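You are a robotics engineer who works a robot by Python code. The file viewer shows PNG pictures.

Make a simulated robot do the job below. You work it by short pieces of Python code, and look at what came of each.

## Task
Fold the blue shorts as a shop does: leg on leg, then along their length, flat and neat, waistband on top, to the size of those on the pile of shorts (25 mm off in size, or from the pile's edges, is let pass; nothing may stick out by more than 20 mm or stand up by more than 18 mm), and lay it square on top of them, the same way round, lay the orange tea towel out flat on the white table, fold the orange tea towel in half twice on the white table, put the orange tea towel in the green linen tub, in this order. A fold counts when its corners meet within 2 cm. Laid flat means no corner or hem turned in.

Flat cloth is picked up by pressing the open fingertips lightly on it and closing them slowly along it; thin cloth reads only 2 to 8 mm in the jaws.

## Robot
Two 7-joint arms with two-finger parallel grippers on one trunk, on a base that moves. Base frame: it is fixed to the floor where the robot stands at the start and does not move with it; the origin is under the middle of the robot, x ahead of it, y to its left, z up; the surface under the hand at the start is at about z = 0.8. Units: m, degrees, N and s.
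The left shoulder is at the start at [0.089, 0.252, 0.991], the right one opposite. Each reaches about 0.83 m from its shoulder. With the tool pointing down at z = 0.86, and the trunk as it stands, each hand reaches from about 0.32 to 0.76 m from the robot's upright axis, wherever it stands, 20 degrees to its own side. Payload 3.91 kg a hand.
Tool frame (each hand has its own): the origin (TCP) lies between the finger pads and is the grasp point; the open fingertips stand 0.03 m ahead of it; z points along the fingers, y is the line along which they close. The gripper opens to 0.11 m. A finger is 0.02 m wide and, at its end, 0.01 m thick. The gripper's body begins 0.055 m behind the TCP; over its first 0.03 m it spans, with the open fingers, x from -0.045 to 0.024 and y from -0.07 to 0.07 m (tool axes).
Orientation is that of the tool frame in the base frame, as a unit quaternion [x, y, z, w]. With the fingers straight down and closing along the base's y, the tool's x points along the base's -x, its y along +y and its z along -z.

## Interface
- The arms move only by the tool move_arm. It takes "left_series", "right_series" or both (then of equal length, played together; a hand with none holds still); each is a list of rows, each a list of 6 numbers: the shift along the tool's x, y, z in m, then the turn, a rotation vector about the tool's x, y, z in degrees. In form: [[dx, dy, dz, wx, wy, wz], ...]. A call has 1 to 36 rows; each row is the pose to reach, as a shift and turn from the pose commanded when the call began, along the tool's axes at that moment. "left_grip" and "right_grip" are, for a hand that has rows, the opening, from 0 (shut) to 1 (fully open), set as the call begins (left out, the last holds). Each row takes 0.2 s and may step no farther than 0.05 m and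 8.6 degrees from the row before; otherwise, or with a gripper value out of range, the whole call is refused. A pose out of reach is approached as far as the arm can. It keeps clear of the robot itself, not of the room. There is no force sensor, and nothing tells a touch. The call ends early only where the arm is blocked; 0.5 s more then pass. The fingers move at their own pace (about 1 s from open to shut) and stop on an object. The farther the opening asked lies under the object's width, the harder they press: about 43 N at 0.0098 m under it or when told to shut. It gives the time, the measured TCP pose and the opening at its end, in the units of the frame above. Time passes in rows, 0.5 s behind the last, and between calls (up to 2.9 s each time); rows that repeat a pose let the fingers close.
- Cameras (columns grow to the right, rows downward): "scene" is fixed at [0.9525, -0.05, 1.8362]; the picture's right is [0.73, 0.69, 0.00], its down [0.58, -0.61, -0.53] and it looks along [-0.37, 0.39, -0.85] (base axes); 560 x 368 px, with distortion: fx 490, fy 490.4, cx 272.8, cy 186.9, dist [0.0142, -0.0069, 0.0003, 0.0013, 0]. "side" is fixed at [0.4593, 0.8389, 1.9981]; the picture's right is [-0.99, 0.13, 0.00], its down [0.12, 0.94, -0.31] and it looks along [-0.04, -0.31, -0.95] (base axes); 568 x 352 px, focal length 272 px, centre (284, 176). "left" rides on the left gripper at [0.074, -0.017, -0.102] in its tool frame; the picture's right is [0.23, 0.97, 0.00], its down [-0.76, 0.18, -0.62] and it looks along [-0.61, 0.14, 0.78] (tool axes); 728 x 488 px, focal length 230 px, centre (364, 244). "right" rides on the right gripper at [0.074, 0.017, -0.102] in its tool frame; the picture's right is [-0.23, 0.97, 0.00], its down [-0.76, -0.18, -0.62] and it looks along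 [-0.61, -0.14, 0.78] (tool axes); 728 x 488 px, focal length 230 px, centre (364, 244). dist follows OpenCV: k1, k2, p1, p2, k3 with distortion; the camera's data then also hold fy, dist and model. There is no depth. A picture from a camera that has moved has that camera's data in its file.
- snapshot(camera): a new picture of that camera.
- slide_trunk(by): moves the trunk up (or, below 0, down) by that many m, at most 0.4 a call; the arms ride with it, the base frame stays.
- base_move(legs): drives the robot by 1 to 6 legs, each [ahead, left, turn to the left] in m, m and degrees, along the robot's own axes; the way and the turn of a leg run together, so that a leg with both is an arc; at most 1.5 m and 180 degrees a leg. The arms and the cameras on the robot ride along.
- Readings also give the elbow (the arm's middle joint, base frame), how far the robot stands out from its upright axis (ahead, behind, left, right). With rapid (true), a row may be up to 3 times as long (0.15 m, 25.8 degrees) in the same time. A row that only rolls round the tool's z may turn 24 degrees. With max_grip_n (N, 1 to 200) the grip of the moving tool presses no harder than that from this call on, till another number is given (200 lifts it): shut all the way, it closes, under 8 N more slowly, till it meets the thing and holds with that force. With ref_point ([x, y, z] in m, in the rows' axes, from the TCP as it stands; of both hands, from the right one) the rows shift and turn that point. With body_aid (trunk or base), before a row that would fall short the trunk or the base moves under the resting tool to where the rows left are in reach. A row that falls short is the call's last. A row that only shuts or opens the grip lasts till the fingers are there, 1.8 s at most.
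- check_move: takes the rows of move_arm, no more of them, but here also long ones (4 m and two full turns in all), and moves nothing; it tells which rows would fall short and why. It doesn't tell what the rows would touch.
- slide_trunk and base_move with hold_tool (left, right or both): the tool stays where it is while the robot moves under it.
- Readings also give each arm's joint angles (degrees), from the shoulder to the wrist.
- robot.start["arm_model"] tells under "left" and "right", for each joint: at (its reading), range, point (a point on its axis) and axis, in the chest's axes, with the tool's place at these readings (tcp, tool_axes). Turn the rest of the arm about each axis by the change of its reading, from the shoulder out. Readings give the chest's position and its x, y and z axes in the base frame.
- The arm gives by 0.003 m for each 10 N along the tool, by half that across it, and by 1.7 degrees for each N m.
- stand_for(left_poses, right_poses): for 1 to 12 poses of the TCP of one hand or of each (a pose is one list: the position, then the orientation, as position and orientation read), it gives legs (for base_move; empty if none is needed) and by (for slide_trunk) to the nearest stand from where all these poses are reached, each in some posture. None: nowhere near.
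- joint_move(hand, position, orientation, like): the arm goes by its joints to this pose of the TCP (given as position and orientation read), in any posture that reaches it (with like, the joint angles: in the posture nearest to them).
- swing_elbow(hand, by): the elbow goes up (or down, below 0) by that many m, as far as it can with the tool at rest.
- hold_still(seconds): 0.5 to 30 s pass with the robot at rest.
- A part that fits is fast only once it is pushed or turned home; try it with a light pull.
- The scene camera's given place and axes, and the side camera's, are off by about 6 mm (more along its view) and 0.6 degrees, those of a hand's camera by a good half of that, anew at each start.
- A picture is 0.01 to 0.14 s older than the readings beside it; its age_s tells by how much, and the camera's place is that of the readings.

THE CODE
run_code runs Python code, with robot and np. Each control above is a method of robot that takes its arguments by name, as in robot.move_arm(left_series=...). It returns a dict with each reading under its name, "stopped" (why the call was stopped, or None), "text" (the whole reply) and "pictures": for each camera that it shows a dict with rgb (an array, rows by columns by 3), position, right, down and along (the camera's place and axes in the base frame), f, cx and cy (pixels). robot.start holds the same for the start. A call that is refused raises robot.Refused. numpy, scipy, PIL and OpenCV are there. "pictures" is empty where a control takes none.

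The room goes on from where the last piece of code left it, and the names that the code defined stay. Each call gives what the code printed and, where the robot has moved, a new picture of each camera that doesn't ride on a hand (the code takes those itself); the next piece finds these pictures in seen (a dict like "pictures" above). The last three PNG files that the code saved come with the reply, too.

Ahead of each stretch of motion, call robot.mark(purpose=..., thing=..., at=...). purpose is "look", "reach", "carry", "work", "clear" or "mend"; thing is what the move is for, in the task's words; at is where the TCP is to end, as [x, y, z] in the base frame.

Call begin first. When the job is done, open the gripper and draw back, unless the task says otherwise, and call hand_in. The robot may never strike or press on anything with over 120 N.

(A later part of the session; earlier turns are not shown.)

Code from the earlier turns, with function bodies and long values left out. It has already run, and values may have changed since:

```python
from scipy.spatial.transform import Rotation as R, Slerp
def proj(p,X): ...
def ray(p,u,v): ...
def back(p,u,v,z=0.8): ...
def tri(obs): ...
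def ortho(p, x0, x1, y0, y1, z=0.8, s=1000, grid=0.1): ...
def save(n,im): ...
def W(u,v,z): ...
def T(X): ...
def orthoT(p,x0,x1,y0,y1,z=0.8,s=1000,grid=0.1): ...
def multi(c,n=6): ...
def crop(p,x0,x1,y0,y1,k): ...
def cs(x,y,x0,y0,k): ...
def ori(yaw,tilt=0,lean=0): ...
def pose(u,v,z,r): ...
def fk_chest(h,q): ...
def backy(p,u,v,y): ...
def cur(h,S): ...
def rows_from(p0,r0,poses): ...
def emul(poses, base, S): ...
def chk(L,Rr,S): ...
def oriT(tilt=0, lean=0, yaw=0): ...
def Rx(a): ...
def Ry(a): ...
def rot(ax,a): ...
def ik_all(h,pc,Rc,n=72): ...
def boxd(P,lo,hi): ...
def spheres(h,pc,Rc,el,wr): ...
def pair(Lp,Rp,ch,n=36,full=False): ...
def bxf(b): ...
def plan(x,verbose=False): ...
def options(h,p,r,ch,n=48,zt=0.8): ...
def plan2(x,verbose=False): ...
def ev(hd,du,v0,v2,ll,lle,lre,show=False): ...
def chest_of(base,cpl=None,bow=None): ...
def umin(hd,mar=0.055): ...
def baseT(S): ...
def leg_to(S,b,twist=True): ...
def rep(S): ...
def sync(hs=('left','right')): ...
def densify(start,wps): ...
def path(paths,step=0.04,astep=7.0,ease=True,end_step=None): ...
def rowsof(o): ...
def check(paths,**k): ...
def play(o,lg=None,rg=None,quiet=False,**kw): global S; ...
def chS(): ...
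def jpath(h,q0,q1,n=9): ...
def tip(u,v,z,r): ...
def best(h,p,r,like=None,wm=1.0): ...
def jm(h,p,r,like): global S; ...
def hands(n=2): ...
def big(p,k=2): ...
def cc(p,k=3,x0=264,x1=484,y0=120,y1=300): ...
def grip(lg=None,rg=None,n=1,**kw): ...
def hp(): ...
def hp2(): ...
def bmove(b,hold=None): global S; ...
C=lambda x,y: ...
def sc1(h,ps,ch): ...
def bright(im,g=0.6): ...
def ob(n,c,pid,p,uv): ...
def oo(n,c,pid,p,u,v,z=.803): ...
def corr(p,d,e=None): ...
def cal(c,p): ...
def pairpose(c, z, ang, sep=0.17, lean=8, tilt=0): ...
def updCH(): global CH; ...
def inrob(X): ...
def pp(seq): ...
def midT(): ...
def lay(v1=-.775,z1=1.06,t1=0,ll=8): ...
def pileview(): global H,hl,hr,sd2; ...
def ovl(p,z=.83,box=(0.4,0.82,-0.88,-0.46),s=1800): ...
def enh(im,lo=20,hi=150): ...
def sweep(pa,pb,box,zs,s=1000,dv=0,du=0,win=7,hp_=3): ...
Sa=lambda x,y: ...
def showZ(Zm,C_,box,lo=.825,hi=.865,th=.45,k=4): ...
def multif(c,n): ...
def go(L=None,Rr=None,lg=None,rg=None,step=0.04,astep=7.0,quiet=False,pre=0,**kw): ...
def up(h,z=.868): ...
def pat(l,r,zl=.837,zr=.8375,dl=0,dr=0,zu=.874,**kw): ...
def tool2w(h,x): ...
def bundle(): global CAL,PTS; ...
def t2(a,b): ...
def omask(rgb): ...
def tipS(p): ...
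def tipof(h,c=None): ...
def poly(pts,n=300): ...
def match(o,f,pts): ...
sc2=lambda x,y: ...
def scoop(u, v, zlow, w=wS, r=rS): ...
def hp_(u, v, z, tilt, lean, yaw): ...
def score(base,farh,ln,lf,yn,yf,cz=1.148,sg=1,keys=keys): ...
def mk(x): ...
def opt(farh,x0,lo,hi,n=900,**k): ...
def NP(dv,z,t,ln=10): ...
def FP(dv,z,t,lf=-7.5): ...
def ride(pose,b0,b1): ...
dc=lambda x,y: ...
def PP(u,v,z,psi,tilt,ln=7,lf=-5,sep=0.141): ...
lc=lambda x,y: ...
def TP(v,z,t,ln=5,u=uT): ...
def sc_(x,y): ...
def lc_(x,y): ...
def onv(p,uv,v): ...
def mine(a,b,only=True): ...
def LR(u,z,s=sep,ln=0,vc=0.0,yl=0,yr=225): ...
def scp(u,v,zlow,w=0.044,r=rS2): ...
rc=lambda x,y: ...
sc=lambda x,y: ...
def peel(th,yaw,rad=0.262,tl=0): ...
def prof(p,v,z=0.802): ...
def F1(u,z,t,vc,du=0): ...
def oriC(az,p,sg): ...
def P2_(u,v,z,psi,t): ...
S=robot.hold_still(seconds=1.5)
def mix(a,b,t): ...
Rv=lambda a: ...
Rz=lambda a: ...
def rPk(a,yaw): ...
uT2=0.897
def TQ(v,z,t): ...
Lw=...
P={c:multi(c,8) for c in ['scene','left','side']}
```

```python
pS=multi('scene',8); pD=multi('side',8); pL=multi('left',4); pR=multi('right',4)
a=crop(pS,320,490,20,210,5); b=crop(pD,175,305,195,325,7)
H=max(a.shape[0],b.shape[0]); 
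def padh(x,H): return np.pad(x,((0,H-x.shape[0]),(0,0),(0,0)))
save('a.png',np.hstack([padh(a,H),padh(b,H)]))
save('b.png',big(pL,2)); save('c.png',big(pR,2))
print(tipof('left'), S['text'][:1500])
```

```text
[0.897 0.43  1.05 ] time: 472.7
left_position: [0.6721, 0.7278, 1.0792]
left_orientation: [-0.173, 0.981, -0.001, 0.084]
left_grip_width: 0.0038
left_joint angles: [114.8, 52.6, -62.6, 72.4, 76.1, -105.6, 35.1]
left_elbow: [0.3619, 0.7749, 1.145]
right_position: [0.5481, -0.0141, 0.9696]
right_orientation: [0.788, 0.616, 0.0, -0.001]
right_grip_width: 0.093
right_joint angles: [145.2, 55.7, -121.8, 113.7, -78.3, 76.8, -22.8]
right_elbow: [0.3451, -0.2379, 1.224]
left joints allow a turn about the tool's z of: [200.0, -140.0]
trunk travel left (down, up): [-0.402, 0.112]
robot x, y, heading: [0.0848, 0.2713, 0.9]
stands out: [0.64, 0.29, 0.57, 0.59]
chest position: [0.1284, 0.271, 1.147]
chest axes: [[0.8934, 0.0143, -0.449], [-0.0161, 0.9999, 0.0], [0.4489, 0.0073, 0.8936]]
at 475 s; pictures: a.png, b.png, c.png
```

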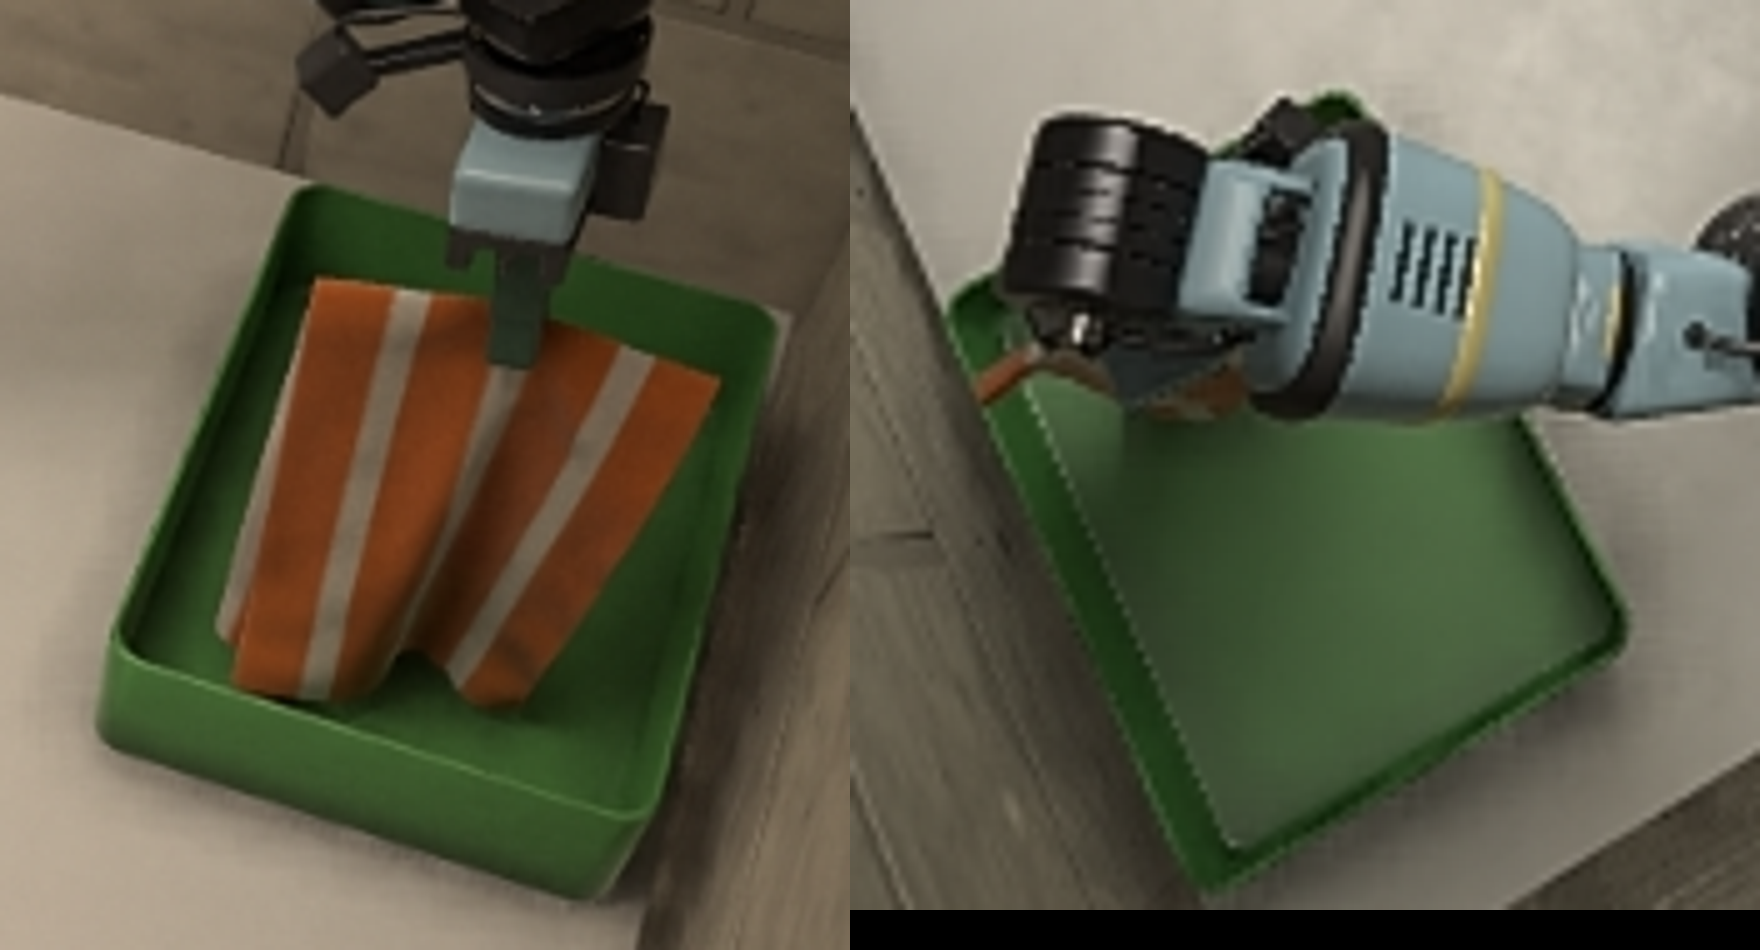

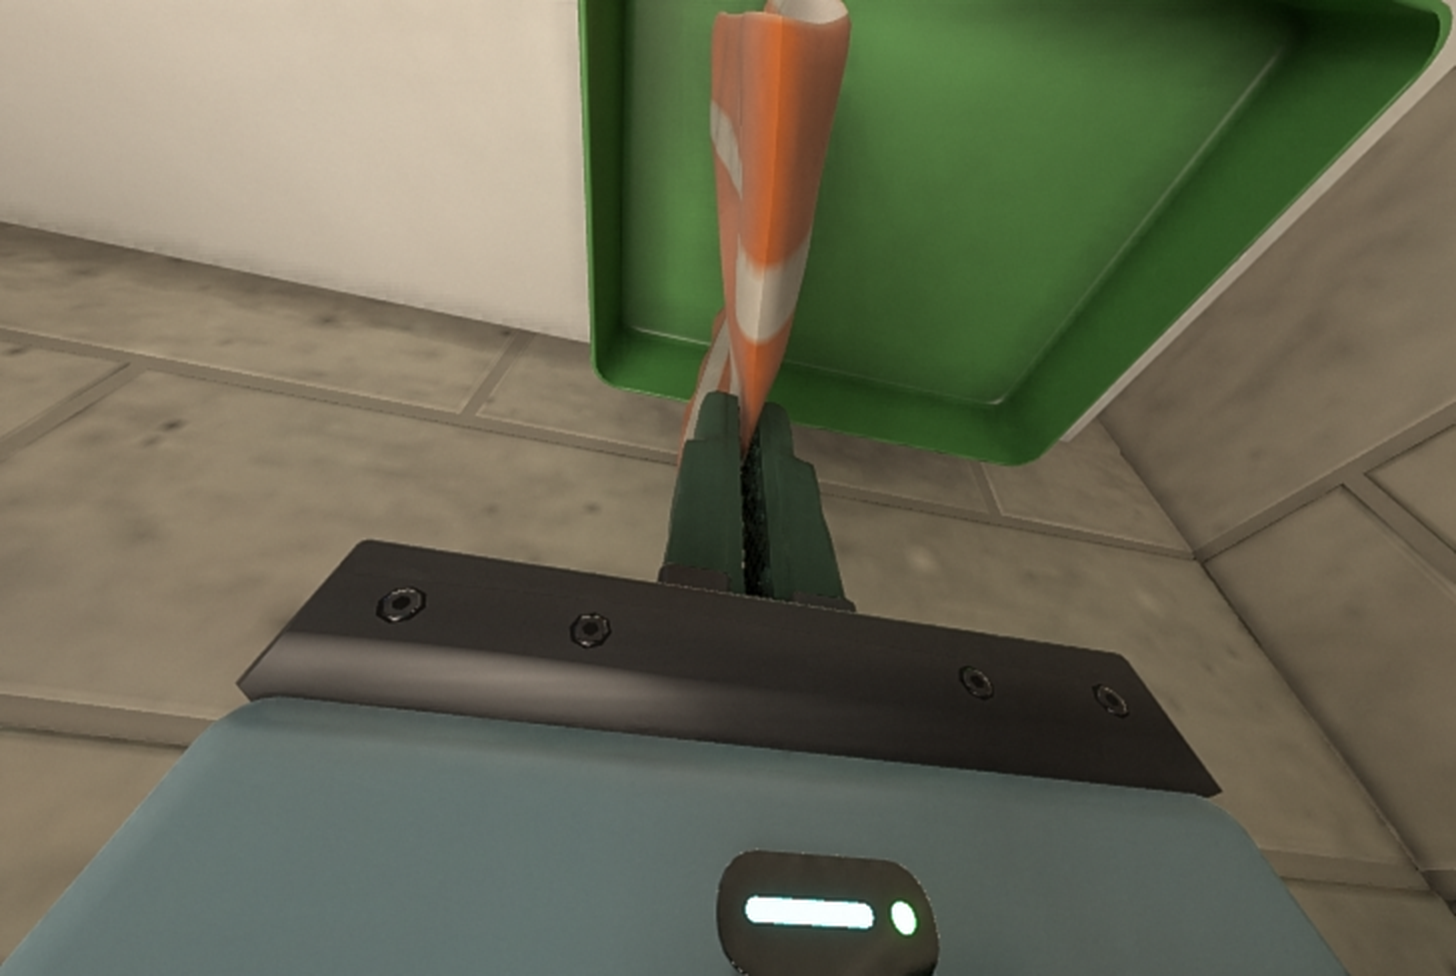

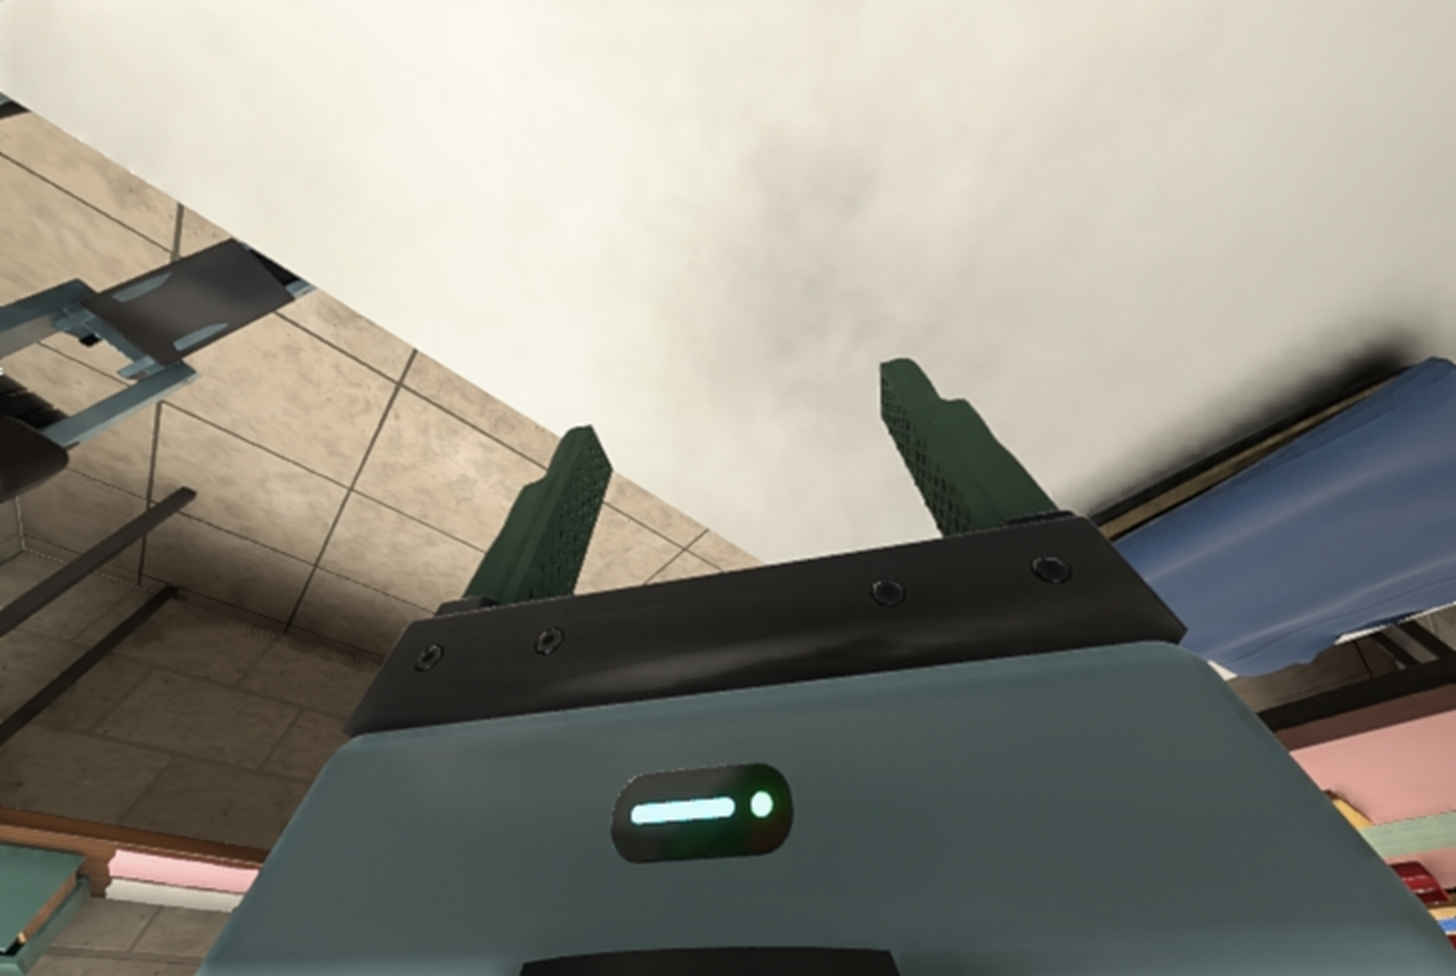

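```python
robot.mark(purpose="mend", thing="orange tea towel", at=[float(x) for x in TQ(0.605,0.825,8)[0]])
pth=[TQ(0.41,1.10,2),TQ(0.37,1.135,1),TQ(0.30,1.135,0),TQ(0.27,1.11,0),TQ(0.265,1.07,1),TQ(0.285,1.052,2),TQ(0.32,1.047,4),TQ(0.39,1.03,10)]
check({'left':pth},step=0.022,astep=5)
```

```text
20 every row is in reach
at 475 s; pictures: scene, side
```

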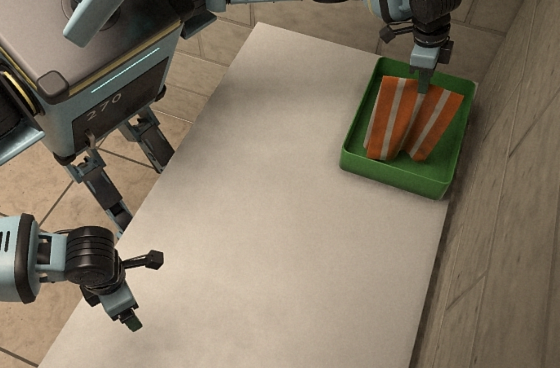

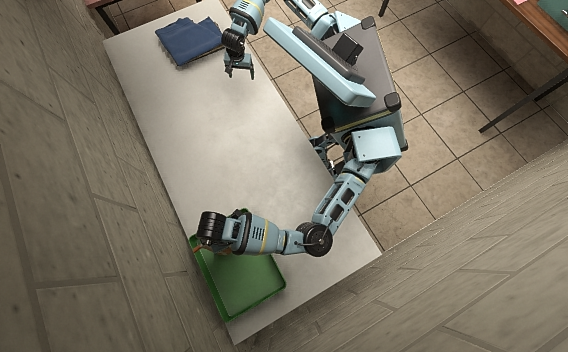

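```python
go(L=pth,step=0.022,astep=5)
def look(n=6):
    global pS,pD,pL
    pS=multi('scene',n); pD=multi('side',n); pL=multi('left',3)
    a=crop(pS,320,490,20,230,5); b=crop(pD,175,305,185,325,7)
    H=max(a.shape[0],b.shape[0]); save('a.png',np.hstack([padh(a,H),padh(b,H)])); save('b.png',big(pL,2))
look()
```

```text
t 480.4 stopped None base [  0.178   0.221 -20.6  ]
left [0.8909 0.3944 1.0593] z-ax [ 0.16 -0.17 -0.97] y-ax [ 0.03  0.99 -0.17] w 0.0038 q [116.0, 53.4, -69.4, 74.1, 85.3, -95.8, 39.5] el [0.62 0.59 1.15]
right [ 0.5048 -0.2141  0.9696] z-ax [ 0.  0. -1.] y-ax [ 0.81 -0.58 -0.  ] w 0.0930 q [145.0, 55.7, -121.6, 113.7, -78.4, 76.9, -22.7] el [ 0.23 -0.35  1.22]
left joints allow a turn about the tool's z of: [210.0, -130.0] chest 1.1471
err mm {'left': array([-1.1, -0.7,  0.2])} 20 rows
at 480 s; pictures: scene, side, a.png, b.png
```

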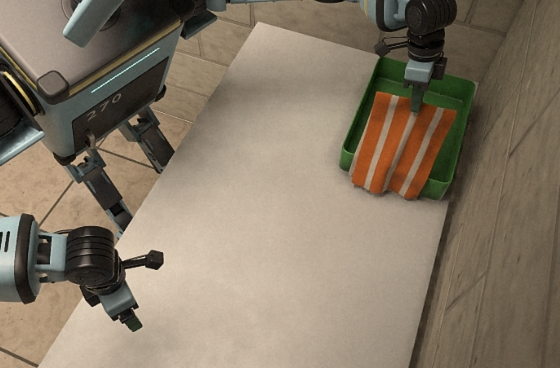

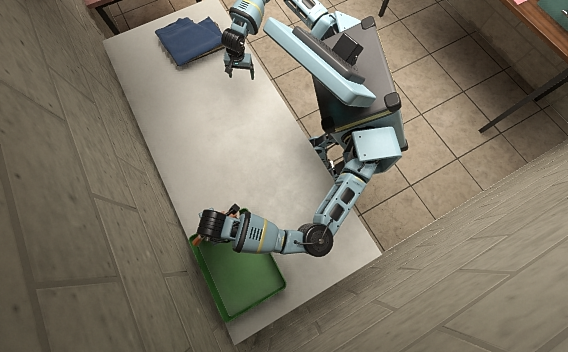

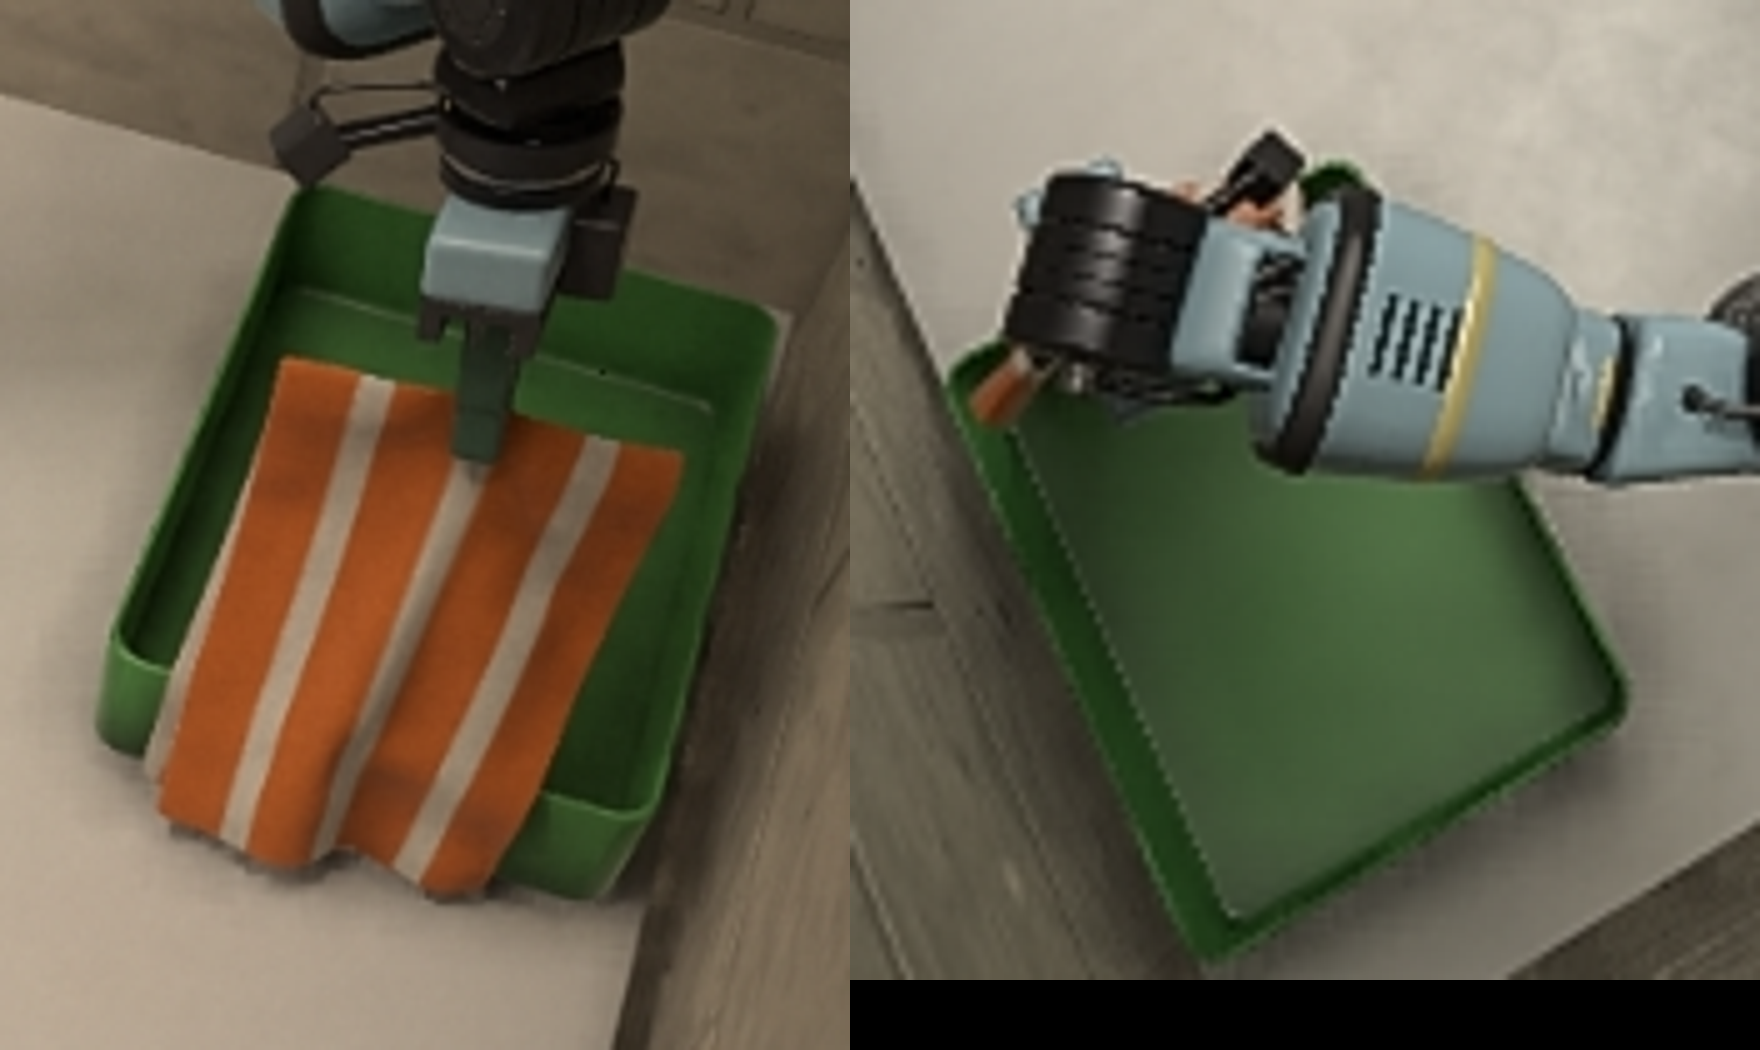

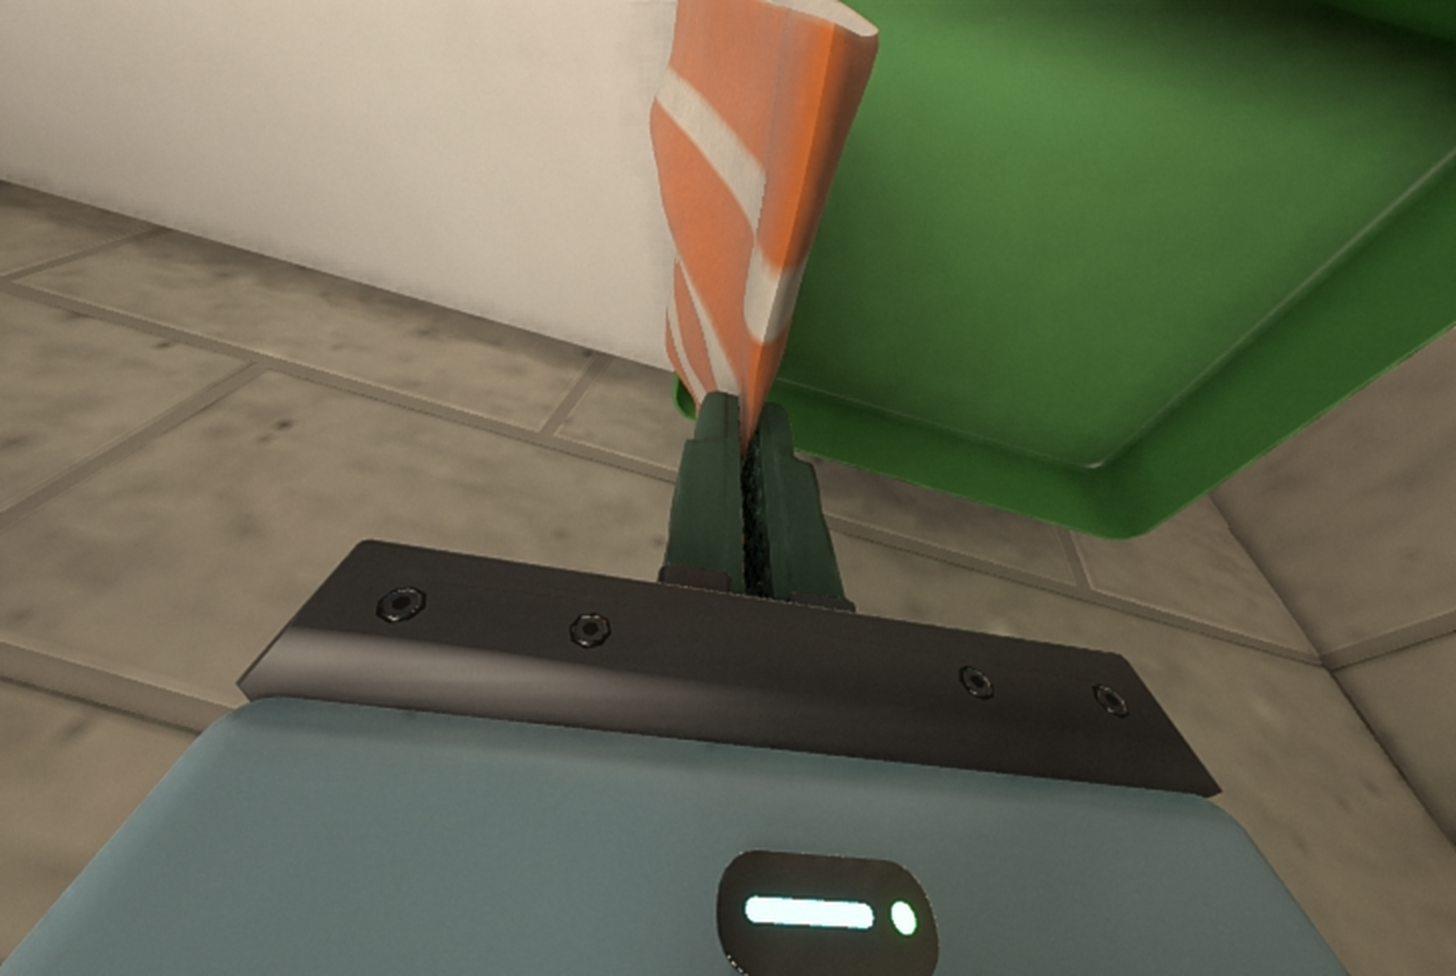

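```python
go(L=[TQ(0.425,1.007,14),TQ(0.455,0.995,17)],step=0.018,astep=4)
look()
```

```text
t 482.0 stopped None base [  0.178   0.221 -20.6  ]
left [0.8906 0.4637 1.0235] z-ax [ 0.16 -0.29 -0.94] y-ax [ 0.03  0.96 -0.29] w 0.0038 q [108.4, 63.2, -65.4, 74.3, 91.3, -88.8, 30.9] el [0.59 0.64 1.12]
right [ 0.5048 -0.2141  0.9696] z-ax [ 0.  0. -1.] y-ax [ 0.81 -0.58 -0.  ] w 0.0930 q [145.0, 55.7, -121.6, 113.7, -78.4, 76.9, -22.7] el [ 0.23 -0.35  1.22]
left joints allow a turn about the tool's z of: [200.0, -140.0] chest 1.1471
err mm {'left': array([-1.4,  0.1,  0.2])} 6 rows
at 482 s; pictures: scene, side, a.png, b.png
```

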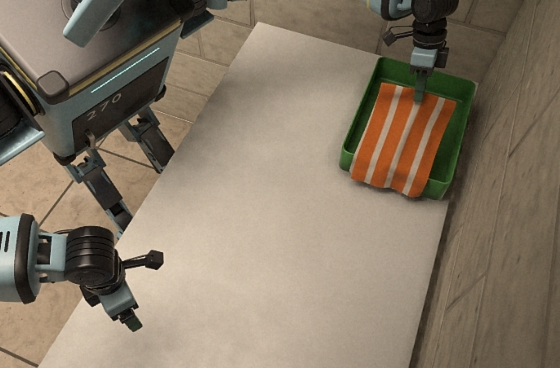

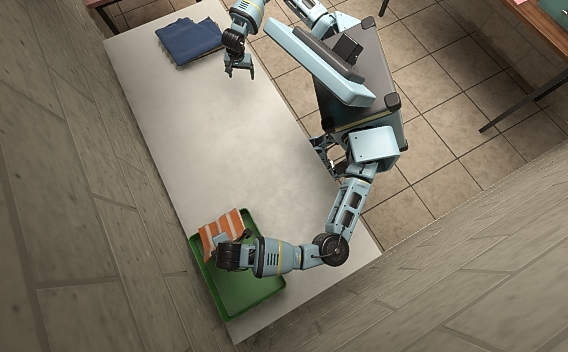

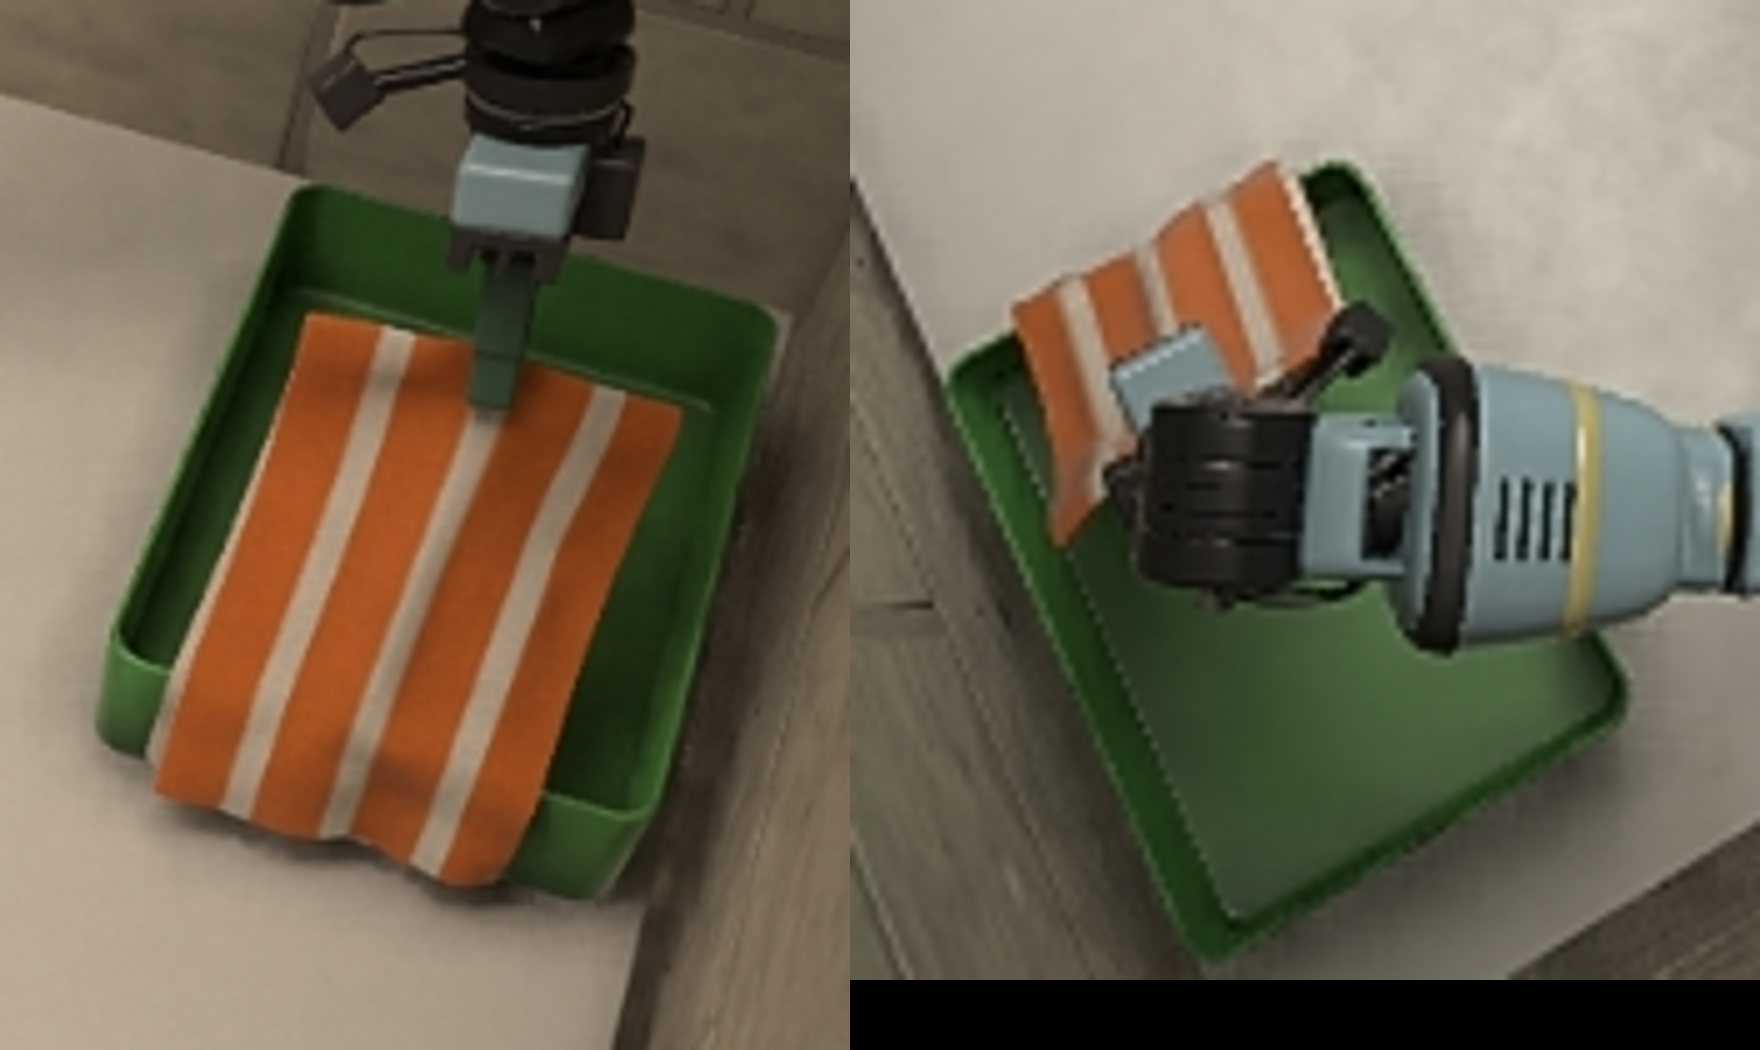

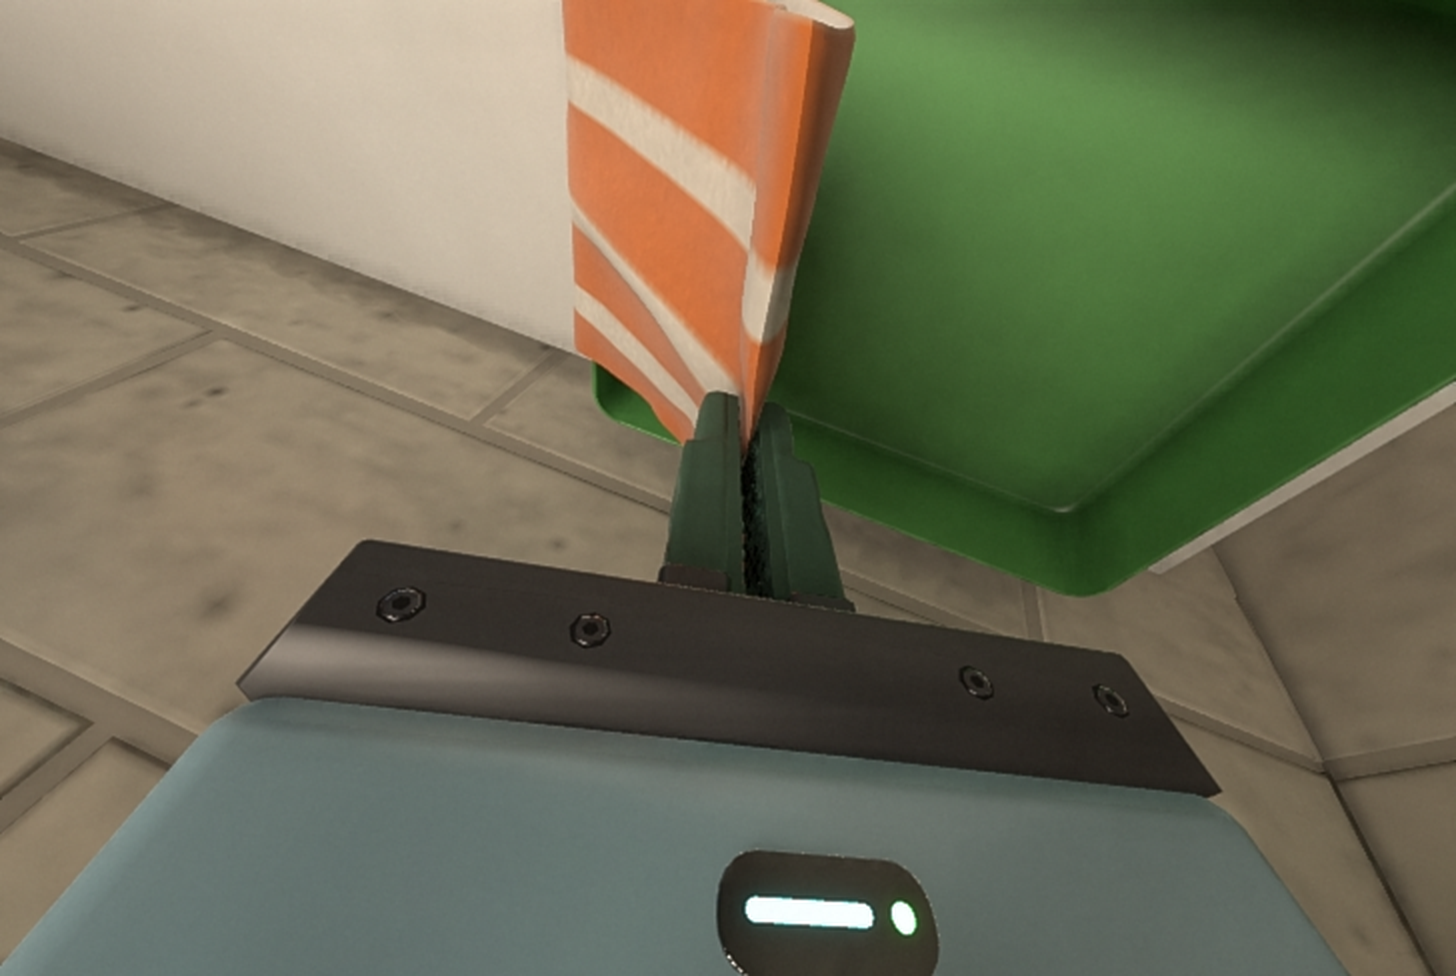

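```python
go(L=[TQ(0.497,0.982,20)],step=0.012,astep=4)
look()
```

```text
t 483.8 stopped None base [  0.178   0.221 -20.6  ]
left [0.8908 0.5073 1.0098] z-ax [ 0.16 -0.34 -0.93] y-ax [ 0.03  0.94 -0.34] w 0.0038 q [105.0, 67.2, -63.4, 71.2, 95.0, -86.8, 23.9] el [0.57 0.66 1.12]
right [ 0.5048 -0.2141  0.9696] z-ax [ 0.  0. -1.] y-ax [ 0.81 -0.58 -0.  ] w 0.0930 q [145.0, 55.7, -121.6, 113.7, -78.4, 76.9, -22.7] el [ 0.23 -0.35  1.22]
left joints allow a turn about the tool's z of: [190.0, -150.0] chest 1.1471
err mm {'left': array([-1.2,  0.2, -0. ])} 5 rows
at 484 s; pictures: scene, side, a.png, b.png
```

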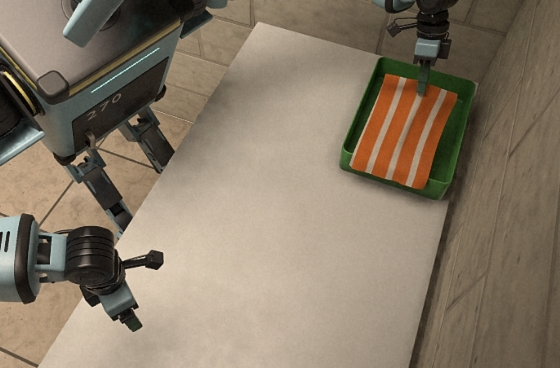

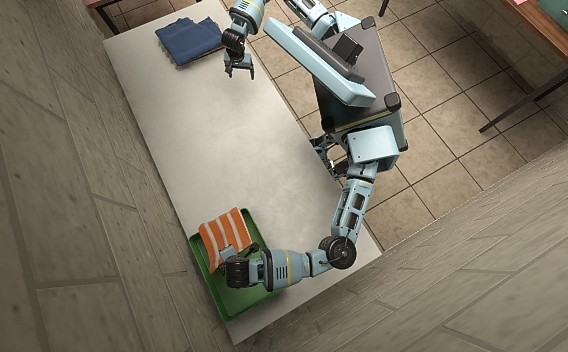

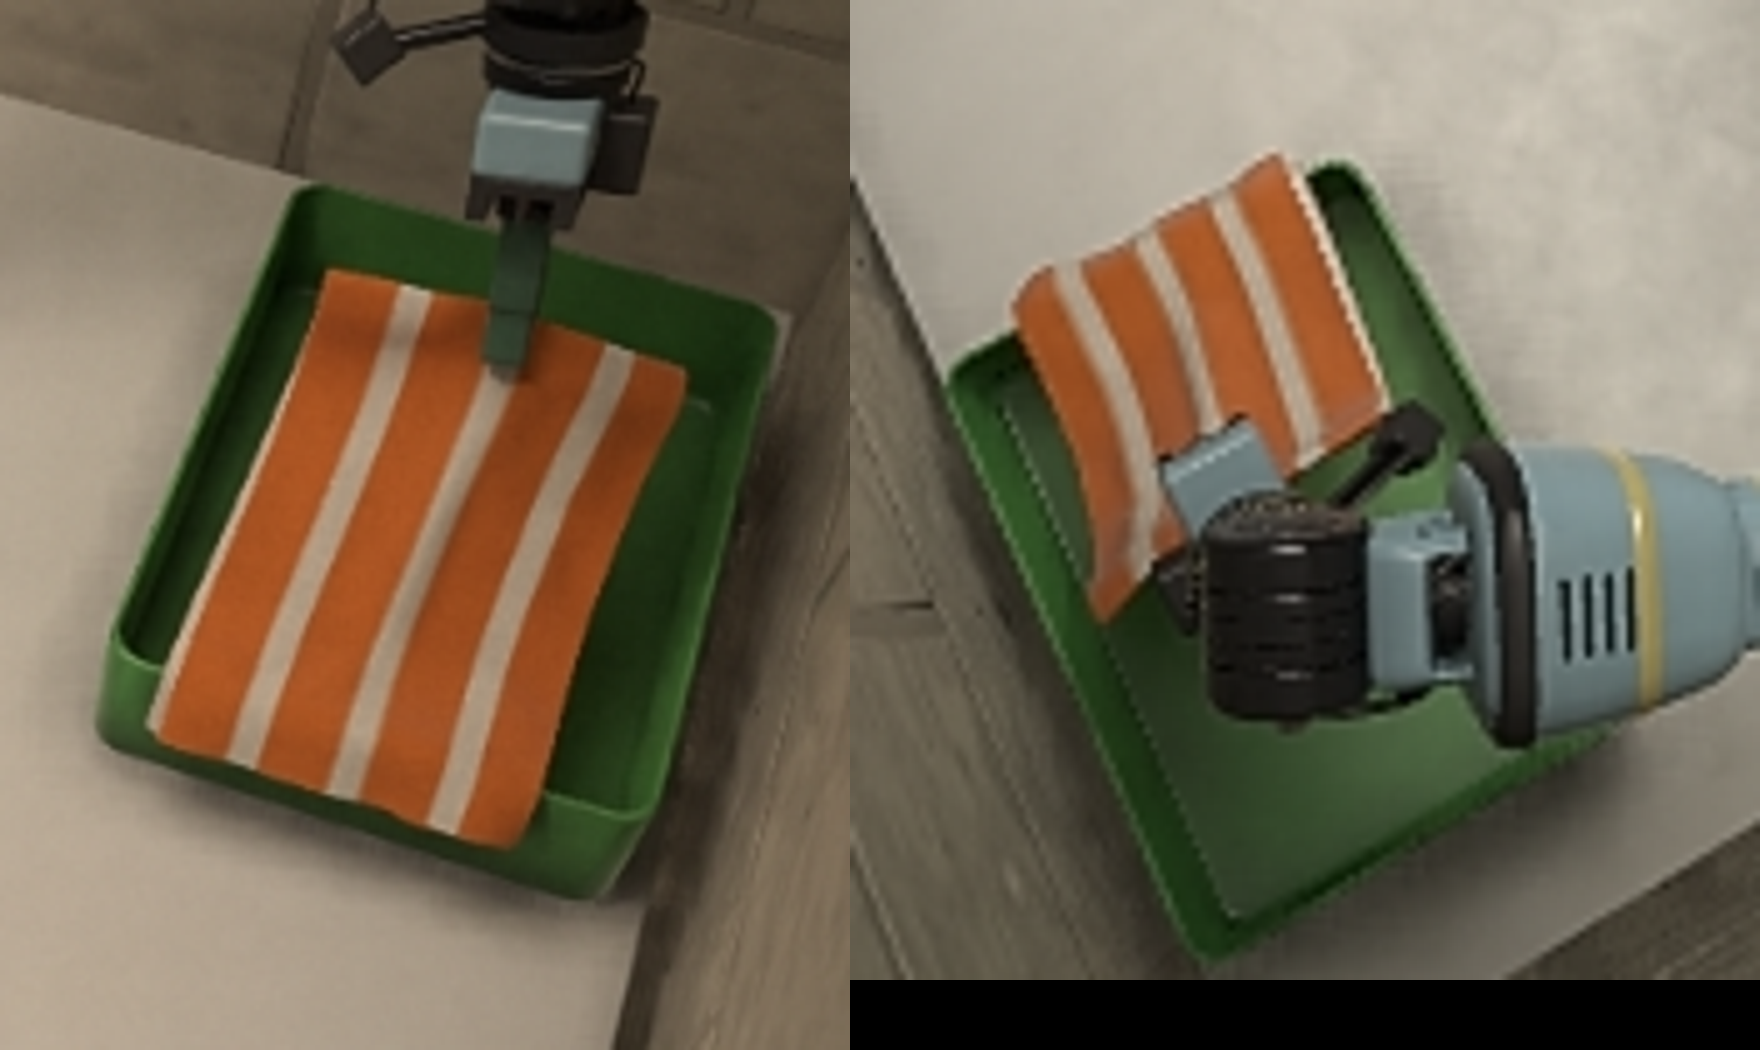

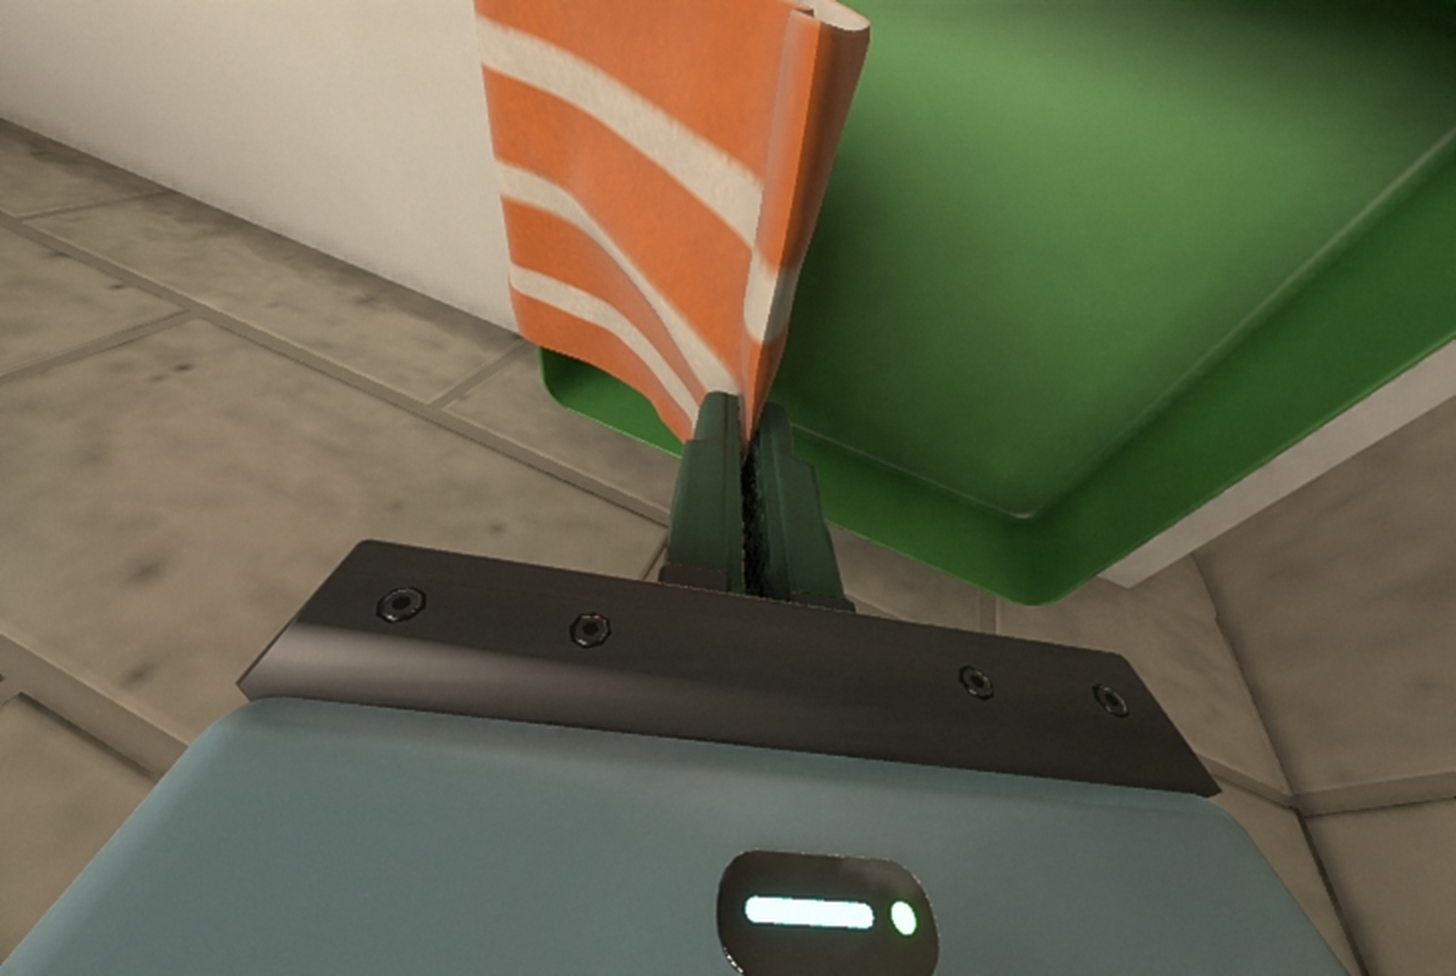

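```python
go(L=[TQ(0.54,0.955,20)],step=0.012,astep=4)
look()
```

```text
t 486.1 stopped None base [  0.178   0.221 -20.6  ]
left [0.8908 0.5503 0.9827] z-ax [ 0.16 -0.33 -0.93] y-ax [ 0.02  0.94 -0.34] w 0.0038 q [103.0, 70.1, -65.9, 67.3, 97.5, -83.7, 16.7] el [0.56 0.67 1.12]
right [ 0.5046 -0.2141  0.9696] z-ax [ 0.  0. -1.] y-ax [ 0.81 -0.58 -0.  ] w 0.0930 q [144.8, 55.7, -121.7, 113.7, -78.5, 76.8, -22.8] el [ 0.23 -0.35  1.22]
left joints allow a turn about the tool's z of: [180.0, -150.0] chest 1.148
err mm {'left': array([-1.3,  0.2, -0.1])} 6 rows
at 486 s; pictures: scene, side, a.png, b.png
```

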